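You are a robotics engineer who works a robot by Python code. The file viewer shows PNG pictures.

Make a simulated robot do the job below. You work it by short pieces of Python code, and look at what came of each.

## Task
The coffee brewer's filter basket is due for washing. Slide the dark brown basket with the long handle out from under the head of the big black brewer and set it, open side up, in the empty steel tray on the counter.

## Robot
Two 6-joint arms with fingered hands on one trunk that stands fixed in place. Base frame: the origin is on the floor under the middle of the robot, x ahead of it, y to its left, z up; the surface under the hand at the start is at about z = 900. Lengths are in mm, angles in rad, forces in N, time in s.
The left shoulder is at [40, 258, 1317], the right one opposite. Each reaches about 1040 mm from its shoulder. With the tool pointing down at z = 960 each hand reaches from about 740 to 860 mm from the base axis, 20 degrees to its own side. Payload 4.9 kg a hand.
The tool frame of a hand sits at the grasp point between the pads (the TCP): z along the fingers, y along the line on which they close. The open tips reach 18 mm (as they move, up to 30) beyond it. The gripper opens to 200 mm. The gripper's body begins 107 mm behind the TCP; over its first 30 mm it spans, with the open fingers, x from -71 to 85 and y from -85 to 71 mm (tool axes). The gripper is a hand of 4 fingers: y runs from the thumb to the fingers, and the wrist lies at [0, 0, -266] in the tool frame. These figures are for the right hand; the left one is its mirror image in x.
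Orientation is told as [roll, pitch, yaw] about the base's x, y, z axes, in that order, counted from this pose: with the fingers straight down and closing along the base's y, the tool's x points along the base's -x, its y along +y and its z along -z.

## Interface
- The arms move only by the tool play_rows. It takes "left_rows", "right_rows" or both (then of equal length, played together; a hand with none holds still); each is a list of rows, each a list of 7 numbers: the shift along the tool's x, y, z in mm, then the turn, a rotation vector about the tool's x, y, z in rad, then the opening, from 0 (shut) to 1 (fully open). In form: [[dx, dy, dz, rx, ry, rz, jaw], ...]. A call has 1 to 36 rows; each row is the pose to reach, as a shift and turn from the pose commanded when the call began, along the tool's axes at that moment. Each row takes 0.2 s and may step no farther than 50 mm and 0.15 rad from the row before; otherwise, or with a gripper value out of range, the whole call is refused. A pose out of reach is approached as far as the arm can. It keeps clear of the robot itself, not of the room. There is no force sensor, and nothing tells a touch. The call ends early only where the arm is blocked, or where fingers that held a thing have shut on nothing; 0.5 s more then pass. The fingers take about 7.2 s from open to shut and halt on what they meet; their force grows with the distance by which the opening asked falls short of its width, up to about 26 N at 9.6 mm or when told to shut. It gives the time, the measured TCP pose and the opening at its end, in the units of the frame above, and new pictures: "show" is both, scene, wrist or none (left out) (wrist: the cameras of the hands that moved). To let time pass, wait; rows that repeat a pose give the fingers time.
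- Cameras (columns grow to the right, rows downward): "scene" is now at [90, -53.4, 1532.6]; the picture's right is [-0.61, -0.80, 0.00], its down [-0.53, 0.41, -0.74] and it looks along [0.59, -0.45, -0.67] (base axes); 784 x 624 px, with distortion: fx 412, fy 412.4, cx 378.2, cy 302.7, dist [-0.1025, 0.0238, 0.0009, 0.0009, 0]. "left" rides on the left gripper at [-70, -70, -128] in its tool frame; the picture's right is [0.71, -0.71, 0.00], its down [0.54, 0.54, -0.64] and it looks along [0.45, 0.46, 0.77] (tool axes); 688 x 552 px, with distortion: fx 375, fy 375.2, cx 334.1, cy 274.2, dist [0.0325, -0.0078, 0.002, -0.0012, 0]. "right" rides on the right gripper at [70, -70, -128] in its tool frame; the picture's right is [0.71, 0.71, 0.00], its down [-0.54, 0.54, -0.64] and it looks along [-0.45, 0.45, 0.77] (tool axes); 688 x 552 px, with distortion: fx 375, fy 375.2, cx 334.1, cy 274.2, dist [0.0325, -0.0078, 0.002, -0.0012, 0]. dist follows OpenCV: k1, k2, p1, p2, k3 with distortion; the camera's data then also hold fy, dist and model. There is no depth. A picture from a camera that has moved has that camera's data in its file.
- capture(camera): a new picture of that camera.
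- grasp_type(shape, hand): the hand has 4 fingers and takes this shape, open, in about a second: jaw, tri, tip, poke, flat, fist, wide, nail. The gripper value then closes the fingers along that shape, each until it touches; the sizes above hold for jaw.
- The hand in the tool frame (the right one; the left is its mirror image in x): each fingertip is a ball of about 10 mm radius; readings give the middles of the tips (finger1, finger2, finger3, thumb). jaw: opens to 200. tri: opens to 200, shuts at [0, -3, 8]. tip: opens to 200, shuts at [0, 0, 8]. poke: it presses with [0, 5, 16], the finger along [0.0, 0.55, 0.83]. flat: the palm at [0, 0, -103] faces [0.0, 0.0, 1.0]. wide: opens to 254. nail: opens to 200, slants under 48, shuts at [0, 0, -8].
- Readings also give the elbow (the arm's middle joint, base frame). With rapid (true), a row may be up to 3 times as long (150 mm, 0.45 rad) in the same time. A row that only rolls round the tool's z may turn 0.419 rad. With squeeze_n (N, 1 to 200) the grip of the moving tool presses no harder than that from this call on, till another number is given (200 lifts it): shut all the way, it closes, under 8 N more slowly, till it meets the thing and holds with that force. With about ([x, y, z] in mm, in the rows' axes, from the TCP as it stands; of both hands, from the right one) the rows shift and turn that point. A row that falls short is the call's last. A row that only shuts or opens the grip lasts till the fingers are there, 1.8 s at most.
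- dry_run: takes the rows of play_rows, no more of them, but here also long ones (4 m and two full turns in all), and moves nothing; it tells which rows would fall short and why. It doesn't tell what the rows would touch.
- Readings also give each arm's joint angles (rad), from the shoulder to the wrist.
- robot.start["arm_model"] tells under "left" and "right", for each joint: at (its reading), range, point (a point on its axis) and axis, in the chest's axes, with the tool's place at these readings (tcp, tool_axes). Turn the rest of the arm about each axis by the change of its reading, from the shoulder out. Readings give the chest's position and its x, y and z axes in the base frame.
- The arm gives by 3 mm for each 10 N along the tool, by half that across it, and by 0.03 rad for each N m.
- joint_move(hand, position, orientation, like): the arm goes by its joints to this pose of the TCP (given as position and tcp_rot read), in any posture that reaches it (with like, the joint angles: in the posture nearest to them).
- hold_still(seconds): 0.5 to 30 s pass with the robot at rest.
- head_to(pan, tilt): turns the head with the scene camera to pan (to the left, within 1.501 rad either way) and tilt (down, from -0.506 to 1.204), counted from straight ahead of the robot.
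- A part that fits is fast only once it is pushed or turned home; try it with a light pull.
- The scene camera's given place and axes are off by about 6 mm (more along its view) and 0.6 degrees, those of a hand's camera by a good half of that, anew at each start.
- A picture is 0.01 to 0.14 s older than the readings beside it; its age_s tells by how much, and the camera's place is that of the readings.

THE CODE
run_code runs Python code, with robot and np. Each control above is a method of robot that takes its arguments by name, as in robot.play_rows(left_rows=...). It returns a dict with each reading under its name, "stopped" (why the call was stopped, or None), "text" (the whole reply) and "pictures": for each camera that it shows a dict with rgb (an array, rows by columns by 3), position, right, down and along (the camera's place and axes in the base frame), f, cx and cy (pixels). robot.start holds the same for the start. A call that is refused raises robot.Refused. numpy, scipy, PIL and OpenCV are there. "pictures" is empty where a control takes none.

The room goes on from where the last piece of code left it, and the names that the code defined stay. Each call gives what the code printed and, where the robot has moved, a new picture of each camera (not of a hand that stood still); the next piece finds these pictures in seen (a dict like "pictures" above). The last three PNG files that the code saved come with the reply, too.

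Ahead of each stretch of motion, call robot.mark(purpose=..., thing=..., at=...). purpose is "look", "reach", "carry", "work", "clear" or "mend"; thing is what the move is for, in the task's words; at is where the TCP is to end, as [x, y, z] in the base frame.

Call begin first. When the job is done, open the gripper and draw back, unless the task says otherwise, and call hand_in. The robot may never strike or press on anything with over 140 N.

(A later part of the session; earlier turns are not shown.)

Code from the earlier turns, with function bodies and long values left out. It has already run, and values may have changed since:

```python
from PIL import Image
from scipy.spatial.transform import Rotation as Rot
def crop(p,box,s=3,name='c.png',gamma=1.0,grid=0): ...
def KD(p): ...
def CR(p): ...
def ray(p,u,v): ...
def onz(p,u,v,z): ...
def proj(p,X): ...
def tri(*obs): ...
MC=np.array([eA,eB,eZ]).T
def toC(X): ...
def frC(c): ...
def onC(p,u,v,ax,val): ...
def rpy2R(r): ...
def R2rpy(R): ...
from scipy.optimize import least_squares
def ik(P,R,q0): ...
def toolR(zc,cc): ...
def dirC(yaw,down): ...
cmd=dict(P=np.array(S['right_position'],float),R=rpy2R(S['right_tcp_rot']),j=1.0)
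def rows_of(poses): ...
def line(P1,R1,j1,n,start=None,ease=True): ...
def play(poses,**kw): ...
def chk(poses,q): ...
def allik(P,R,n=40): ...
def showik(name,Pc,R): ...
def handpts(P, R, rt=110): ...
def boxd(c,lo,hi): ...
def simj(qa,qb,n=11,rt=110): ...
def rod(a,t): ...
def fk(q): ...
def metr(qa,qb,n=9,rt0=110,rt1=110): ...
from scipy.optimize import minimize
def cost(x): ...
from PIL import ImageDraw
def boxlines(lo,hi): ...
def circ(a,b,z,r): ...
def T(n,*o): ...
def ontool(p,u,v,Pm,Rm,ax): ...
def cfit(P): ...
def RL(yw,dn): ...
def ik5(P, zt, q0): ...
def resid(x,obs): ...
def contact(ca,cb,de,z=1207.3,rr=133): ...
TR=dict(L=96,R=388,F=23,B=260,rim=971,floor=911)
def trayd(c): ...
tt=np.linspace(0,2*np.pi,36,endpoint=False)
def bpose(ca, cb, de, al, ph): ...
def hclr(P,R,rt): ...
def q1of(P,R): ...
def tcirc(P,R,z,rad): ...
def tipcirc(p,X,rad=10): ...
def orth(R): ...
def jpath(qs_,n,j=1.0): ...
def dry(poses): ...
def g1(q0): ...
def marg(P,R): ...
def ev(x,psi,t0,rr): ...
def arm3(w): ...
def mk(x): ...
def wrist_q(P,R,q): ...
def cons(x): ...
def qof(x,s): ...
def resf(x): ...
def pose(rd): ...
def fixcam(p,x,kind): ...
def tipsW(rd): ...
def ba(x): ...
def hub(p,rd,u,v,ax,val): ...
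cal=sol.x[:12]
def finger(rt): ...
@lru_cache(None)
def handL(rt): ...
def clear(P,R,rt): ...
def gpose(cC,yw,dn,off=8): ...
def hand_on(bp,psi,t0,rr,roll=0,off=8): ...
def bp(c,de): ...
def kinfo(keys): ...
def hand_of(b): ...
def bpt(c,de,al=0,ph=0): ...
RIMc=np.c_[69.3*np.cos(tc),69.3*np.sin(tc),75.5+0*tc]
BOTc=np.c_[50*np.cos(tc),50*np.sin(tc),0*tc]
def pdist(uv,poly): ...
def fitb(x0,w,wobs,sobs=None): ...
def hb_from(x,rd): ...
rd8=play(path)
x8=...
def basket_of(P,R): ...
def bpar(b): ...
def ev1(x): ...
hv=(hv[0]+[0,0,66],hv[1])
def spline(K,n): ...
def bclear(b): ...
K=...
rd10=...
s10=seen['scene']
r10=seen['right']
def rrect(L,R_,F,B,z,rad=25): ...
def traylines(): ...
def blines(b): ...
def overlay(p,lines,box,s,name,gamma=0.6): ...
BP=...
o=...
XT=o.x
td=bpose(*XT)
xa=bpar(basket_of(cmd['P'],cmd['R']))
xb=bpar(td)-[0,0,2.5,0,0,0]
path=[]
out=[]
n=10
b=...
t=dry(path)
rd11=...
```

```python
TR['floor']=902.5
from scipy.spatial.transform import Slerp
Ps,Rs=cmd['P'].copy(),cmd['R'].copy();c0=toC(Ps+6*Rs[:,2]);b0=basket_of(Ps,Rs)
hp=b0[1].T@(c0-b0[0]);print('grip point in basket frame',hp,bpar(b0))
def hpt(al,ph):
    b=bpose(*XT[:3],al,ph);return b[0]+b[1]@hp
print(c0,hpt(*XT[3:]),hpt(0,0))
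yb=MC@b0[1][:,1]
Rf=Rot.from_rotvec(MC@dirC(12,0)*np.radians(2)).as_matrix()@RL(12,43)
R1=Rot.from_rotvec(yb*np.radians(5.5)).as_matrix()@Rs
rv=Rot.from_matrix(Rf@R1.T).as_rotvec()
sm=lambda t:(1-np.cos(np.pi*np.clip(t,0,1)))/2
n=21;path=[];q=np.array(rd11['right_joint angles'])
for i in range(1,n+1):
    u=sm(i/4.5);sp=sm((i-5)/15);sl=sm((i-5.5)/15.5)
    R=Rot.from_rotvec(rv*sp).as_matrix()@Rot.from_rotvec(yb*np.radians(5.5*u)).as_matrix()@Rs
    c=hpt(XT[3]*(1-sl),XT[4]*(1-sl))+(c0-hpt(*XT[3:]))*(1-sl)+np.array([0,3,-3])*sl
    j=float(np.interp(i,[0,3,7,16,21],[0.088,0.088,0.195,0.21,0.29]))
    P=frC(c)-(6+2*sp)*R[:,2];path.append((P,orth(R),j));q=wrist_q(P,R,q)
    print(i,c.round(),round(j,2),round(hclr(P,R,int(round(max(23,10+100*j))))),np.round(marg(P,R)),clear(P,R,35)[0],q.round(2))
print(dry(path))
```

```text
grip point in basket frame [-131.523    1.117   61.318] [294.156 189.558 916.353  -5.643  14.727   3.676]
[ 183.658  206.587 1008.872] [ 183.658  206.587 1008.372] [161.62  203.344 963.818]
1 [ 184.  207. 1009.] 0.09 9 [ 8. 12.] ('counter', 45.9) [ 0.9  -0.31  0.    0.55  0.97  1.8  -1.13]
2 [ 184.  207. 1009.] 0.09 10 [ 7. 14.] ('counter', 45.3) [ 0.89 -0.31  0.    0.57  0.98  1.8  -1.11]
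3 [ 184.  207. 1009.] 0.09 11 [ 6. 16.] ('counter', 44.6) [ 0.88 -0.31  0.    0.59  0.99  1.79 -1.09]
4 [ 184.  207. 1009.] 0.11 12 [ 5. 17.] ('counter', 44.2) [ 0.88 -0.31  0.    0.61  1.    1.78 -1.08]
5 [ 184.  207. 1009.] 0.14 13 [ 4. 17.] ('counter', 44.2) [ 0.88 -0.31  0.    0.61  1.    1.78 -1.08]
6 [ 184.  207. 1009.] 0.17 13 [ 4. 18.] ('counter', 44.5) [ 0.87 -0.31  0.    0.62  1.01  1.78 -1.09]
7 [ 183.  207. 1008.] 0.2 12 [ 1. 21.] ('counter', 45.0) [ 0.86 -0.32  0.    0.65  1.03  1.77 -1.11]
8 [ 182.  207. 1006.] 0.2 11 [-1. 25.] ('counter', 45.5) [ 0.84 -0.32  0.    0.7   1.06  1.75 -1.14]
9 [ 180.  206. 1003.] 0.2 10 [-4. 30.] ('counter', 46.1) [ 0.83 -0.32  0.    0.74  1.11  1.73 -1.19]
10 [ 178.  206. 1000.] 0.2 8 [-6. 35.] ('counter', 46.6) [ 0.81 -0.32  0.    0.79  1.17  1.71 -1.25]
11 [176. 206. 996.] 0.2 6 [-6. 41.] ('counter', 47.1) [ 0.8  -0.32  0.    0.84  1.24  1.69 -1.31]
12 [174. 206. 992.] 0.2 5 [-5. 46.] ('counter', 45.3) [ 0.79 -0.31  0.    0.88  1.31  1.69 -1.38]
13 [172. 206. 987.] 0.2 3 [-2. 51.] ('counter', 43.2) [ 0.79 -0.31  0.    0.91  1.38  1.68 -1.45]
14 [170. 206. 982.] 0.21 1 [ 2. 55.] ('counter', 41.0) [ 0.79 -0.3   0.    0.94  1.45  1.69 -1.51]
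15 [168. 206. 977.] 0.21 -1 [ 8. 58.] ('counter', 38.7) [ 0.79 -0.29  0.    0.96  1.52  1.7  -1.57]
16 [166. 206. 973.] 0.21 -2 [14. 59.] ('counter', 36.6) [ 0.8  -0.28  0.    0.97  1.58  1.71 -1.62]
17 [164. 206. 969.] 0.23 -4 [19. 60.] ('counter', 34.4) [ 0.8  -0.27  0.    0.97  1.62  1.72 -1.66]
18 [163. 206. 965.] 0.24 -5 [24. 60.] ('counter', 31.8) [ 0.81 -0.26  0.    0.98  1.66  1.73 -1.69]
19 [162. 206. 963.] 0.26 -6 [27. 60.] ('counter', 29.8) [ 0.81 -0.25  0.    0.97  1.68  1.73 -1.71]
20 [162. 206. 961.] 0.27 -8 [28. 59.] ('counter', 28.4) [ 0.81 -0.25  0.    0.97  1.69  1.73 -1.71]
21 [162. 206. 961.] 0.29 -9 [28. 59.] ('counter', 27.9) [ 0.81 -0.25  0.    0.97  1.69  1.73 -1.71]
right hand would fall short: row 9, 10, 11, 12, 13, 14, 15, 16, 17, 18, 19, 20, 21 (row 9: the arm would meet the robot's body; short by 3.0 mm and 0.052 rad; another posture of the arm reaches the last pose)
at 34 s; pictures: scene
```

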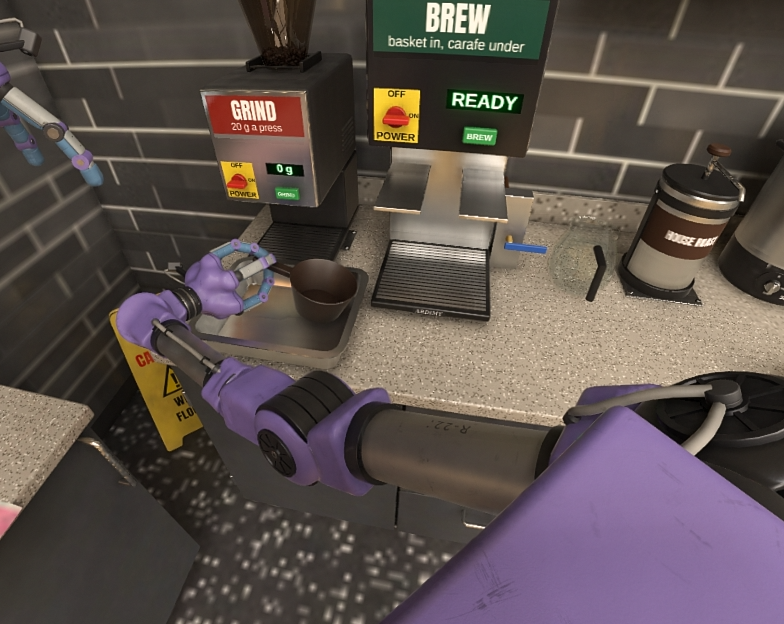

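```python
def ypr(yw,dn,ro): return Rot.from_rotvec(MC@dirC(yw,dn)*np.radians(ro)).as_matrix()@RL(yw,dn)
def toypr(R): return least_squares(lambda x:Rot.from_matrix(ypr(*x)@R.T).as_rotvec(),[20,10,5.]).x
ys=toypr(Rs);y1=toypr(R1);y1[0]=max(y1[0],ys[0]);print(ys,y1)
def lay(yf,pf,da,verbose=False):
    n=21;path=[];out=[]
    for i in range(1,n+1):
        u=sm(i/4.5);sp=sm((i-5)/15);sl=sm((i-5.5)/15.5);sy=sm((i-8.5)/12.5)
        y=ys+(y1-ys)*u+np.array([(yf-y1[0])*sy,(pf-y1[1])*sp,(-1-y1[2])*sm((i-7)/14)])
        R=ypr(*y)
        c=hpt(XT[3]*(1-sl),XT[4]*(1-sl))+(c0-hpt(*XT[3:]))*(1-sl)+np.array([da,6,-3])*sl
        j=float(np.interp(i,[0,3,7,16,21],[0.088,0.088,0.195,0.21,0.28]))
        P=frC(c)-(6+2*sp)*R[:,2];path.append((P,orth(R),j));rt=max(23,10+100*j)
        tips=toC(P+np.array([[0,-rt,8],[-rt,0,8]])@R.T)
        out.append((hclr(P,R,int(round(rt))),*marg(P,R)))
        if verbose: print(i,c.round(),y.round(),round(j,2),np.round(out[-1]),'lower tips',tips.round().tolist())
    return path,np.min(out,0)
for yf,pf,da in [(8,46,10),(4,46,10),(4,50,10),(2,48,12),(6,52,12)]: print(yf,pf,da,lay(yf,pf,da)[1].round(1))
path,_=lay(4,48,12,True)
def wayout(P,R):
    c=toC(P);K=np.array([np.r_[c,0],np.r_[c+[1,-14,3],0],np.r_[c+[8,-36,32],0],np.r_[c+[18,-48,80],0],np.r_[c+[25,-52,150],0]])
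    xs=spline(K,11);out=[]
    for i,x in enumerate(xs):
        s=sm((i+1)/11);out.append((frC(x[:3]),orth(ypr(4,48+12*min(1,1.6*s),-1)),0.28+0.1*s))
    return out
wo=wayout(*path[-1][:2])
print([(round(hclr(P,R,int(10+100*j))),*np.round(marg(P,R)).tolist(),clear(P,R,10+100*j)[0]) for P,R,j in wo])
print(dry(path+wo))
```

```text
[22.834  9.101  7.432] [22.834 10.742 12.75 ]
8 46 10 [ 4.7  6.8 12.1]
4 46 10 [ 5.9  5.6 12.1]
4 50 10 [ 7.8  6.8 12.1]
2 48 12 [ 8.4  5.4 12.1]
6 52 12 [ 9.1  6.7 12.1]
1 [ 184.  207. 1009.] [23.  9.  8.] 0.09 [ 9.  9. 12.] lower tips [[167.0, 213.0, 995.0], [196.0, 200.0, 990.0]]
2 [ 184.  207. 1009.] [23. 10. 10.] 0.09 [10.  8. 13.] lower tips [[166.0, 214.0, 995.0], [195.0, 200.0, 990.0]]
3 [ 184.  207. 1009.] [23. 10. 11.] 0.09 [11.  8. 14.] lower tips [[166.0, 214.0, 996.0], [195.0, 200.0, 990.0]]
4 [ 184.  207. 1009.] [23. 11. 13.] 0.11 [12.  7. 14.] lower tips [[166.0, 214.0, 996.0], [194.0, 200.0, 989.0]]
5 [ 184.  207. 1009.] [23. 11. 13.] 0.14 [12.  7. 14.] lower tips [[165.0, 214.0, 996.0], [195.0, 200.0, 988.0]]
6 [ 184.  207. 1009.] [23. 11. 13.] 0.17 [12.  7. 15.] lower tips [[162.0, 215.0, 994.0], [196.0, 199.0, 986.0]]
7 [ 183.  207. 1008.] [23. 12. 13.] 0.2 [12.  7. 16.] lower tips [[160.0, 215.0, 992.0], [196.0, 197.0, 983.0]]
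8 [ 183.  207. 1006.] [23. 14. 13.] 0.2 [12.  7. 18.] lower tips [[159.0, 214.0, 990.0], [196.0, 196.0, 981.0]]
9 [ 182.  207. 1003.] [23. 17. 12.] 0.2 [11.  7. 20.] lower tips [[158.0, 214.0, 987.0], [195.0, 195.0, 979.0]]
10 [ 181.  207. 1000.] [22. 20. 11.] 0.2 [10.  7. 25.] lower tips [[156.0, 212.0, 984.0], [194.0, 194.0, 976.0]]
11 [180. 207. 996.] [21. 24. 10.] 0.2 [ 9.  6. 32.] lower tips [[155.0, 211.0, 980.0], [193.0, 193.0, 973.0]]
12 [179. 207. 992.] [19. 27.  9.] 0.2 [ 8.  7. 40.] lower tips [[153.0, 209.0, 975.0], [192.0, 192.0, 969.0]]
13 [177. 208. 987.] [17. 31.  7.] 0.2 [ 8.  9. 49.] lower tips [[152.0, 206.0, 970.0], [192.0, 191.0, 966.0]]
14 [176. 208. 982.] [15. 35.  6.] 0.21 [ 8. 12. 57.] lower tips [[151.0, 204.0, 966.0], [192.0, 190.0, 962.0]]
15 [176. 208. 977.] [13. 39.  4.] 0.21 [ 9. 18. 65.] lower tips [[150.0, 202.0, 961.0], [192.0, 190.0, 959.0]]
16 [175. 209. 973.] [11. 42.  3.] 0.21 [11. 25. 71.] lower tips [[150.0, 199.0, 957.0], [193.0, 190.0, 955.0]]
17 [174. 209. 969.] [ 8. 44.  2.] 0.22 [12. 32. 76.] lower tips [[149.0, 197.0, 953.0], [194.0, 189.0, 952.0]]
18 [174. 209. 965.] [ 7. 46.  0.] 0.24 [13. 38. 79.] lower tips [[148.0, 195.0, 949.0], [196.0, 189.0, 949.0]]
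19 [174. 209. 963.] [ 5. 48. -0.] 0.25 [14. 41. 81.] lower tips [[147.0, 193.0, 946.0], [197.0, 189.0, 946.0]]
20 [174. 209. 961.] [ 4. 48. -1.] 0.27 [14. 43. 83.] lower tips [[147.0, 192.0, 944.0], [198.0, 188.0, 944.0]]
21 [174. 209. 961.] [ 4. 48. -1.] 0.28 [14. 43. 84.] lower tips [[146.0, 191.0, 943.0], [200.0, 188.0, 943.0]]
[(15, 40.0, 85.0, ('counter', 29.1)), (16, 34.0, 90.0, ('counter', 31.2)), (22, 28.0, 98.0, ('counter', 40.7)), (37, 27.0, 108.0, ('counter', 59.8)), (53, 33.0, 116.0, ('gknob', 76.8)), (73, 44.0, 120.0, ('gknob', 69.6)), (92, 50.0, 123.0, ('gknob', 65.5)), (110, 52.0, 126.0, ('gknob', 61.6)), (123, 55.0, 127.0, ('gknob', 60.7)), (133, 57.0, 127.0, ('gknob', 60.4)), (135, 58.0, 127.0, ('gknob', 60.5))]
every row is in reach
at 34 s; pictures: scene
```

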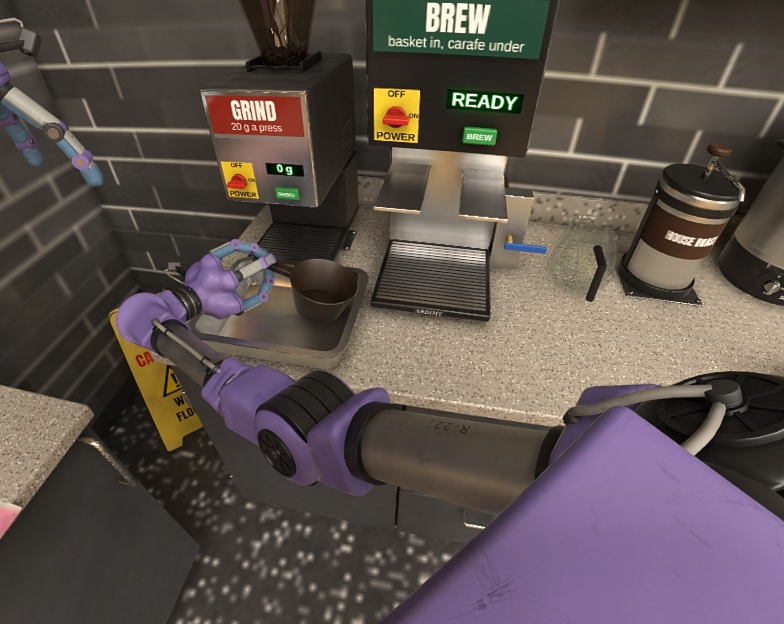

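```python
robot.mark(purpose='carry',thing='filter basket, set flat in the steel tray',at=[float(x) for x in path[-1][0]])
laypath=path
rd12=play(path)
print(rd12['clock'])
s12=robot.capture(camera='scene')['pictures']['scene'];overlay(fixcam(s12,cal,'s'),[(traylines()[:1],'yellow')],(150,215,390,375),5,'b.png',0.65)
```

```text
stopped None | tcpC [173.1 204.4 965.4] cmdC [173.2 204.  966.8] rot err [-0.001  0.001 -0.   ] w 56.1
tips [[38.3, 0.0, 7.8], [-0.5, 37.1, 7.8], [-38.9, -0.1, 7.4], [-0.3, -38.1, 8.0]] q [0.754, -0.208, 0.0, 1.121, 1.838, 1.754, -1.972]
38.4
at 38 s; pictures: scene, right, b.png
```

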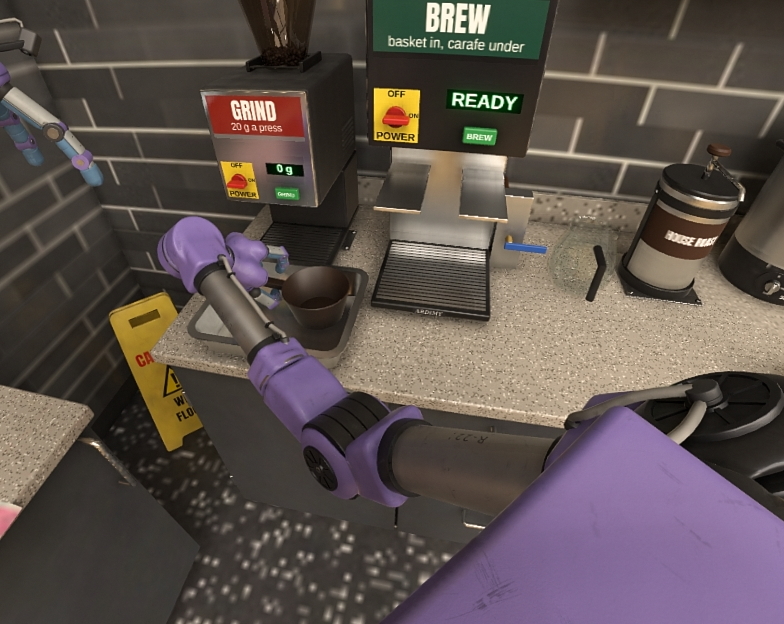

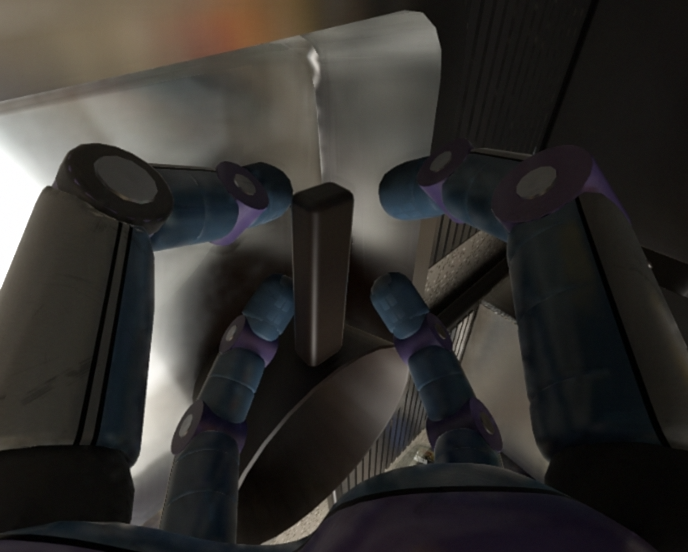

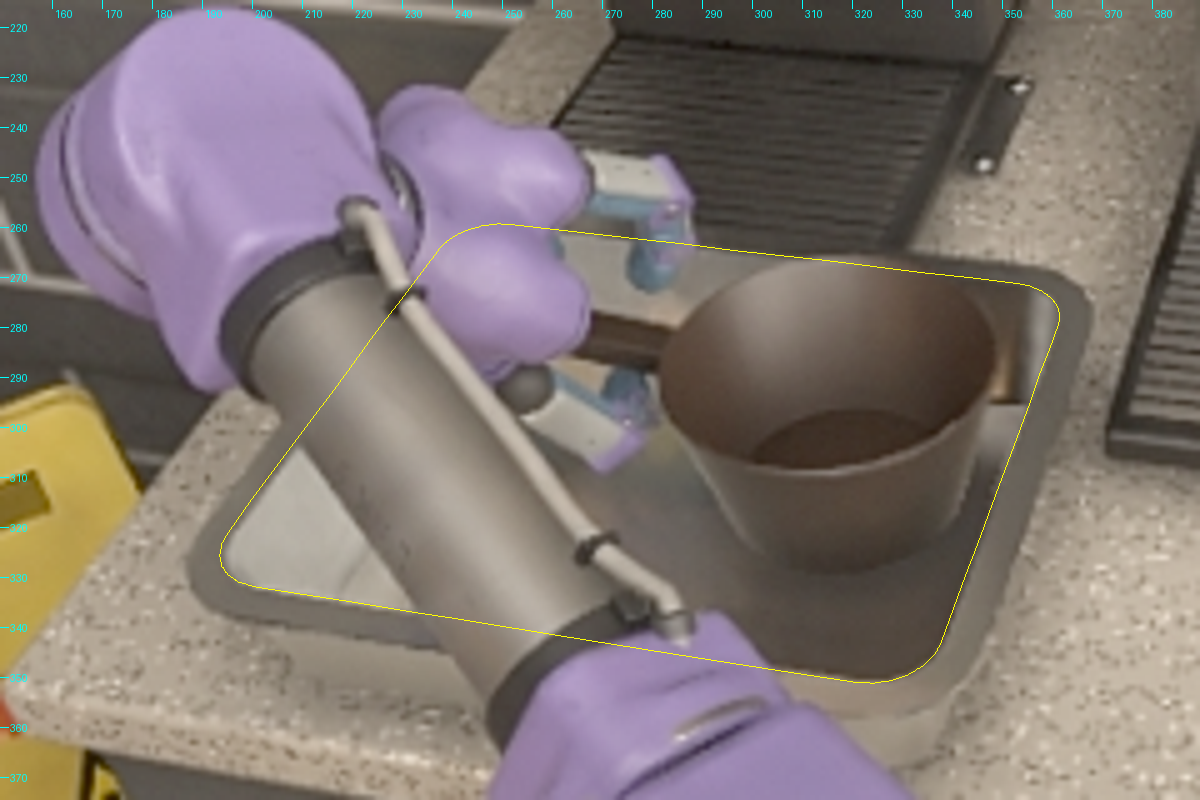

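```python
r12=seen['right'];r12c=fixcam(r12,cal,'r');s12c=fixcam(s12,cal,'s')
rim12=[(281.5,291),(287,280),(300,270),(320,265),(338,270),(348.5,284),(343,298),(328,306.5),(310,309.5),(295,306),(285,299)]
bot12=[(300,324.5),(314,329),(328,326.5),(339,320)]
def f(x):
    o,Rb=bpt(x[:3],x[3]);W=lambda X:frC(o+np.atleast_2d(X)@Rb.T);out=[]
    for C_,ps in ((RIMc*[1.017,1.017,1],rim12),(BOTc,bot12)):
        uv=proj(s12c,W(C_));out+=[pdist(np.array(p),uv) for p in ps]
    return np.r_[out,(proj(r12c,W([-158.5,0,59.8]))[0]-[322.5,197])/2,(proj(r12c,W([-71.5,-8.5,66.8]))[0]-[313,366])/2]
s=least_squares(f,[298,185,903,-3]);print(s.x,s.fun.round(1));bF=bpt(s.x[:3],s.x[3])
overlay(r12c,[(blines(bF),'lime')],(180,130,480,480),3,'a.png',0.45)
def hgap(P,R,j):
    L=handL(int(round(10+100*j)));c=(toC(P+L[:,:3]@R.T)-bF[0])@bF[1]
    d=(boxd(c,[-158.5,-9,52.3],[-68,9,67.3])-L[:,3]).min()
    d2=(np.linalg.norm(c[:,None]-BP[None,:-4],axis=2).min(1)-L[:,3]).min();return round(d,1),round(d2,1)
print('now',hgap(*pose(rd12),0.28),hgap(cmd['P'],cmd['R'],0.28))
print([hgap(*p) for p in wo])
```

```text
[299.925 185.538 901.445  -6.352] [ 0.2 -1.1 -0.1  1.1  0.  -0.8 -0.1 -0.2  0.1 -0.4 -0.3  1.   0.1 -0.5
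  0.4 -0.1 -0.3  0.3  0.3]
now (np.float64(1.9), np.float64(15.4)) (np.float64(0.6), np.float64(15.1))
[(np.float64(0.6), np.float64(16.2)), (np.float64(4.0), np.float64(18.8)), (np.float64(11.3), np.float64(19.1)), (np.float64(28.6), np.float64(17.3)), (np.float64(44.6), np.float64(23.8)), (np.float64(64.1), np.float64(40.1)), (np.float64(83.5), np.float64(60.6)), (np.float64(101.1), np.float64(79.7)), (np.float64(115.4), np.float64(94.7)), (np.float64(124.6), np.float64(104.3)), (np.float64(127.8), np.float64(107.7))]
at 38 s; pictures: a.png
```

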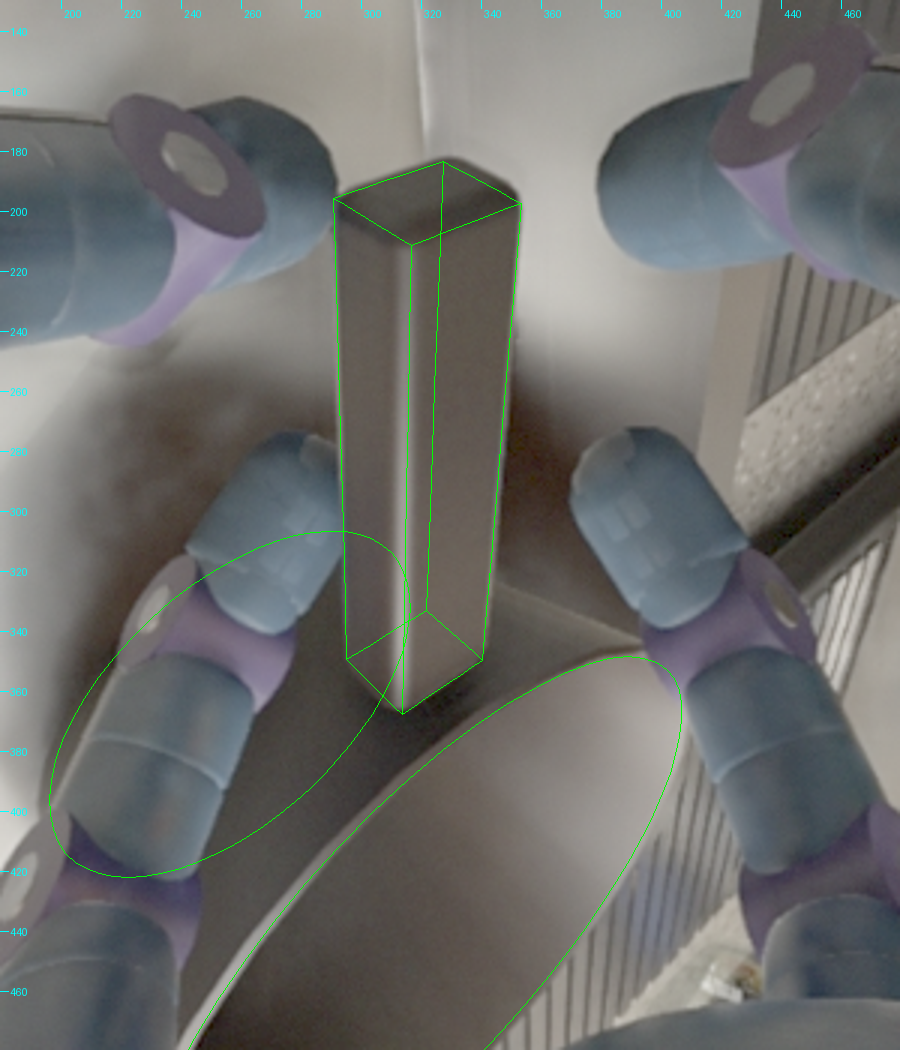

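```python
c=toC(cmd['P']);K=np.array([np.r_[c,0],np.r_[c+[0,-14,1],0],np.r_[c+[4,-36,30],0],np.r_[c+[12,-50,85],0],np.r_[c+[30,-68,205],0]])
n=16;wo=[]
for i,x in enumerate(spline(K,n)):
    s=sm((i+1)/n);wo.append((frC(x[:3]),orth(ypr(4-4*s,48+15*(1-(1-s)**2),-1)),0.28+0.027*(i+1)))
rows=[(*map(float,hgap(P,R,j-0.02)),round(hclr(P,R,int(10+100*j))),round(marg(P,R)[0]),clear(P,R,10+100*j)[0][1]) for P,R,j in wo];print(rows)
t=dry(wo);print(t)
if t.startswith('every') and min(r_[0] for r_ in rows)>0 and min(r_[4] for r_ in rows)>20:
    robot.mark(purpose='clear',thing='filter basket in the steel tray',at=[float(x) for x in wo[-1][0]])
    rd13=play(wo)
```

```text
[(1.4, 16.0, 13, 41, 27.1), (5.7, 17.9, 12, 37, 26.5), (5.0, 16.9, 12, 32, 28.6), (15.1, 18.6, 18, 28, 38.2), (32.6, 18.0, 27, 28, 54.9), (45.5, 20.5, 39, 31, 74.6), (61.2, 33.0, 56, 36, 69.5), (79.1, 50.3, 73, 43, 63.8), (98.4, 70.2, 91, 49, 59.7), (118.2, 89.9, 109, 55, 60.1), (137.0, 108.4, 127, 60, 60.6), (153.6, 125.1, 143, 65, 61.4), (167.6, 138.4, 155, 68, 61.2), (178.0, 148.1, 165, 70, 60.8), (184.5, 154.1, 170, 71, 61.3), (186.9, 155.5, 170, 71, 60.5)]
every row is in reach
stopped None | tcpC [ 203.4  136.2 1171.2] cmdC [ 203.2  136.  1171.8] rot err [ 0.003 -0.001  0.002] w 141.3
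tips [[81.3, 0.5, 7.7], [-0.6, 80.9, 9.5], [-81.2, -0.3, 9.0], [-0.2, -81.1, 8.4]] q [0.988, -0.209, 0.0, 1.388, 1.368, 2.754, -2.923]
at 42 s; pictures: scene, right
```

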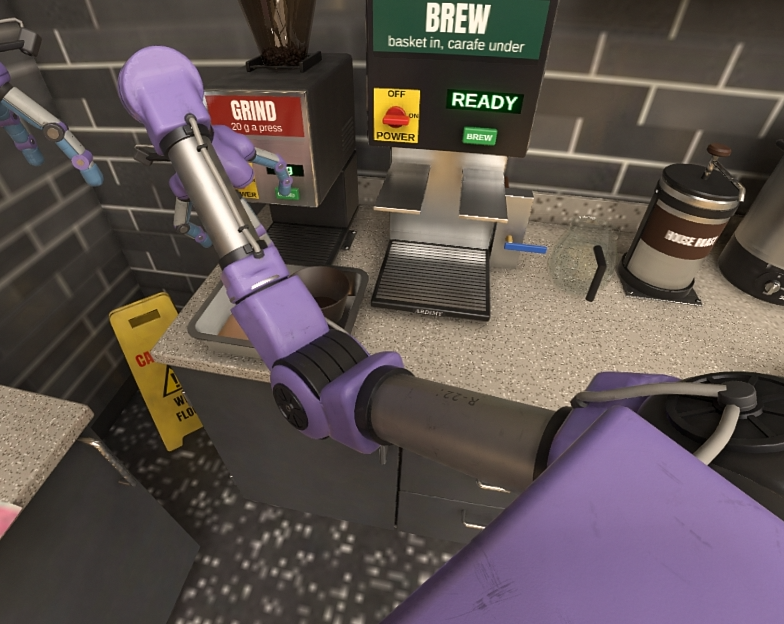

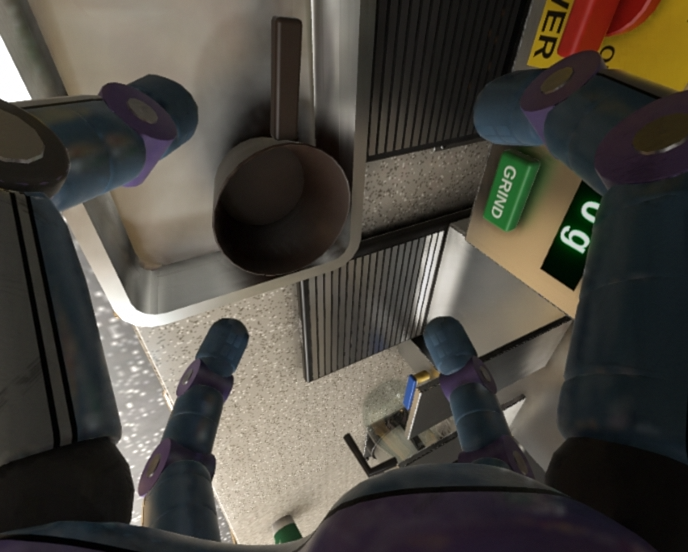

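```python
overlay(fixcam(seen['right'],cal,'r'),[(traylines()[:1],'yellow'),(blines(bF),'lime')],(40,0,420,340),3,'a.png',0.7)
```

```text
at 42 s; pictures: a.png
```

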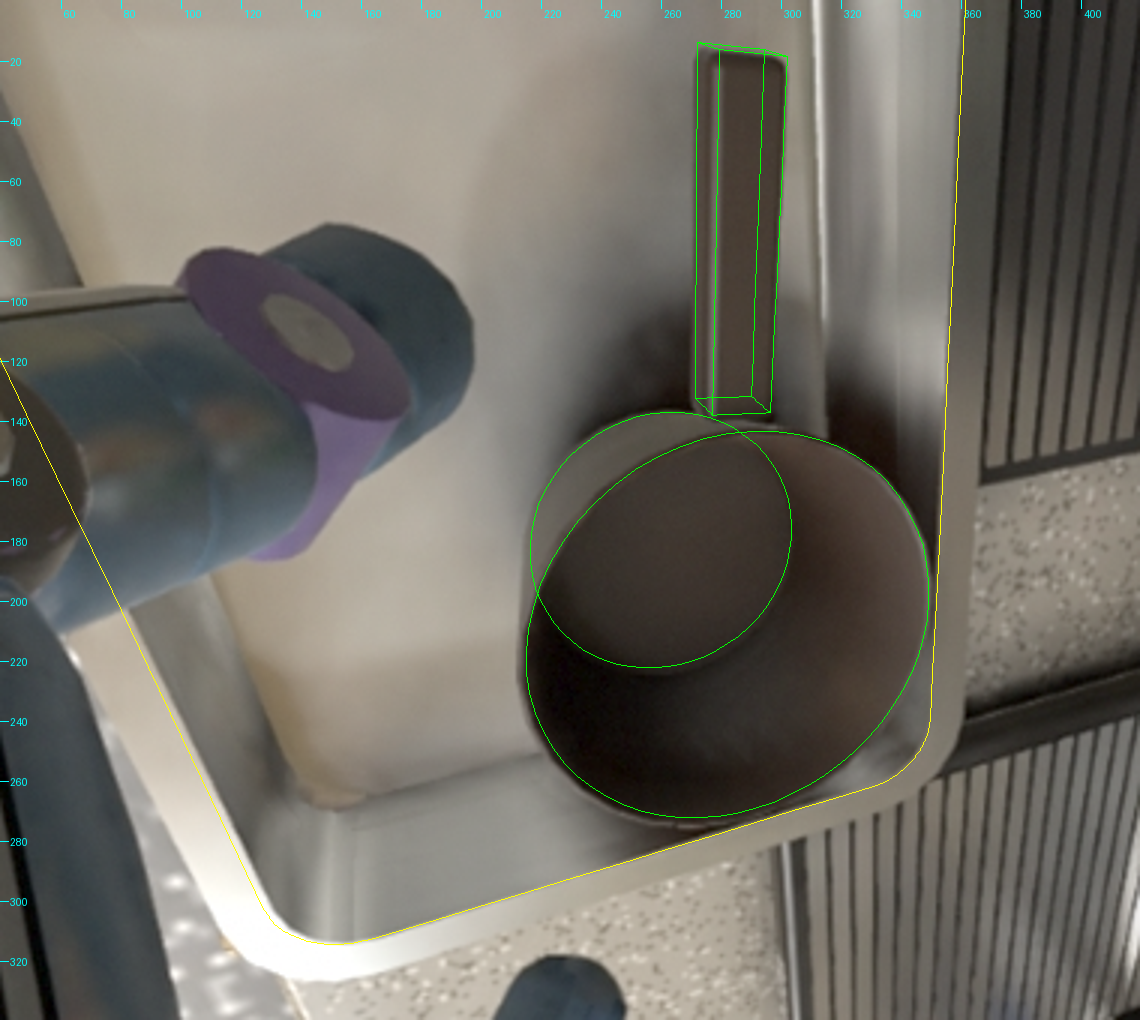

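Request:
hand_in()

```text
Handed in.
```

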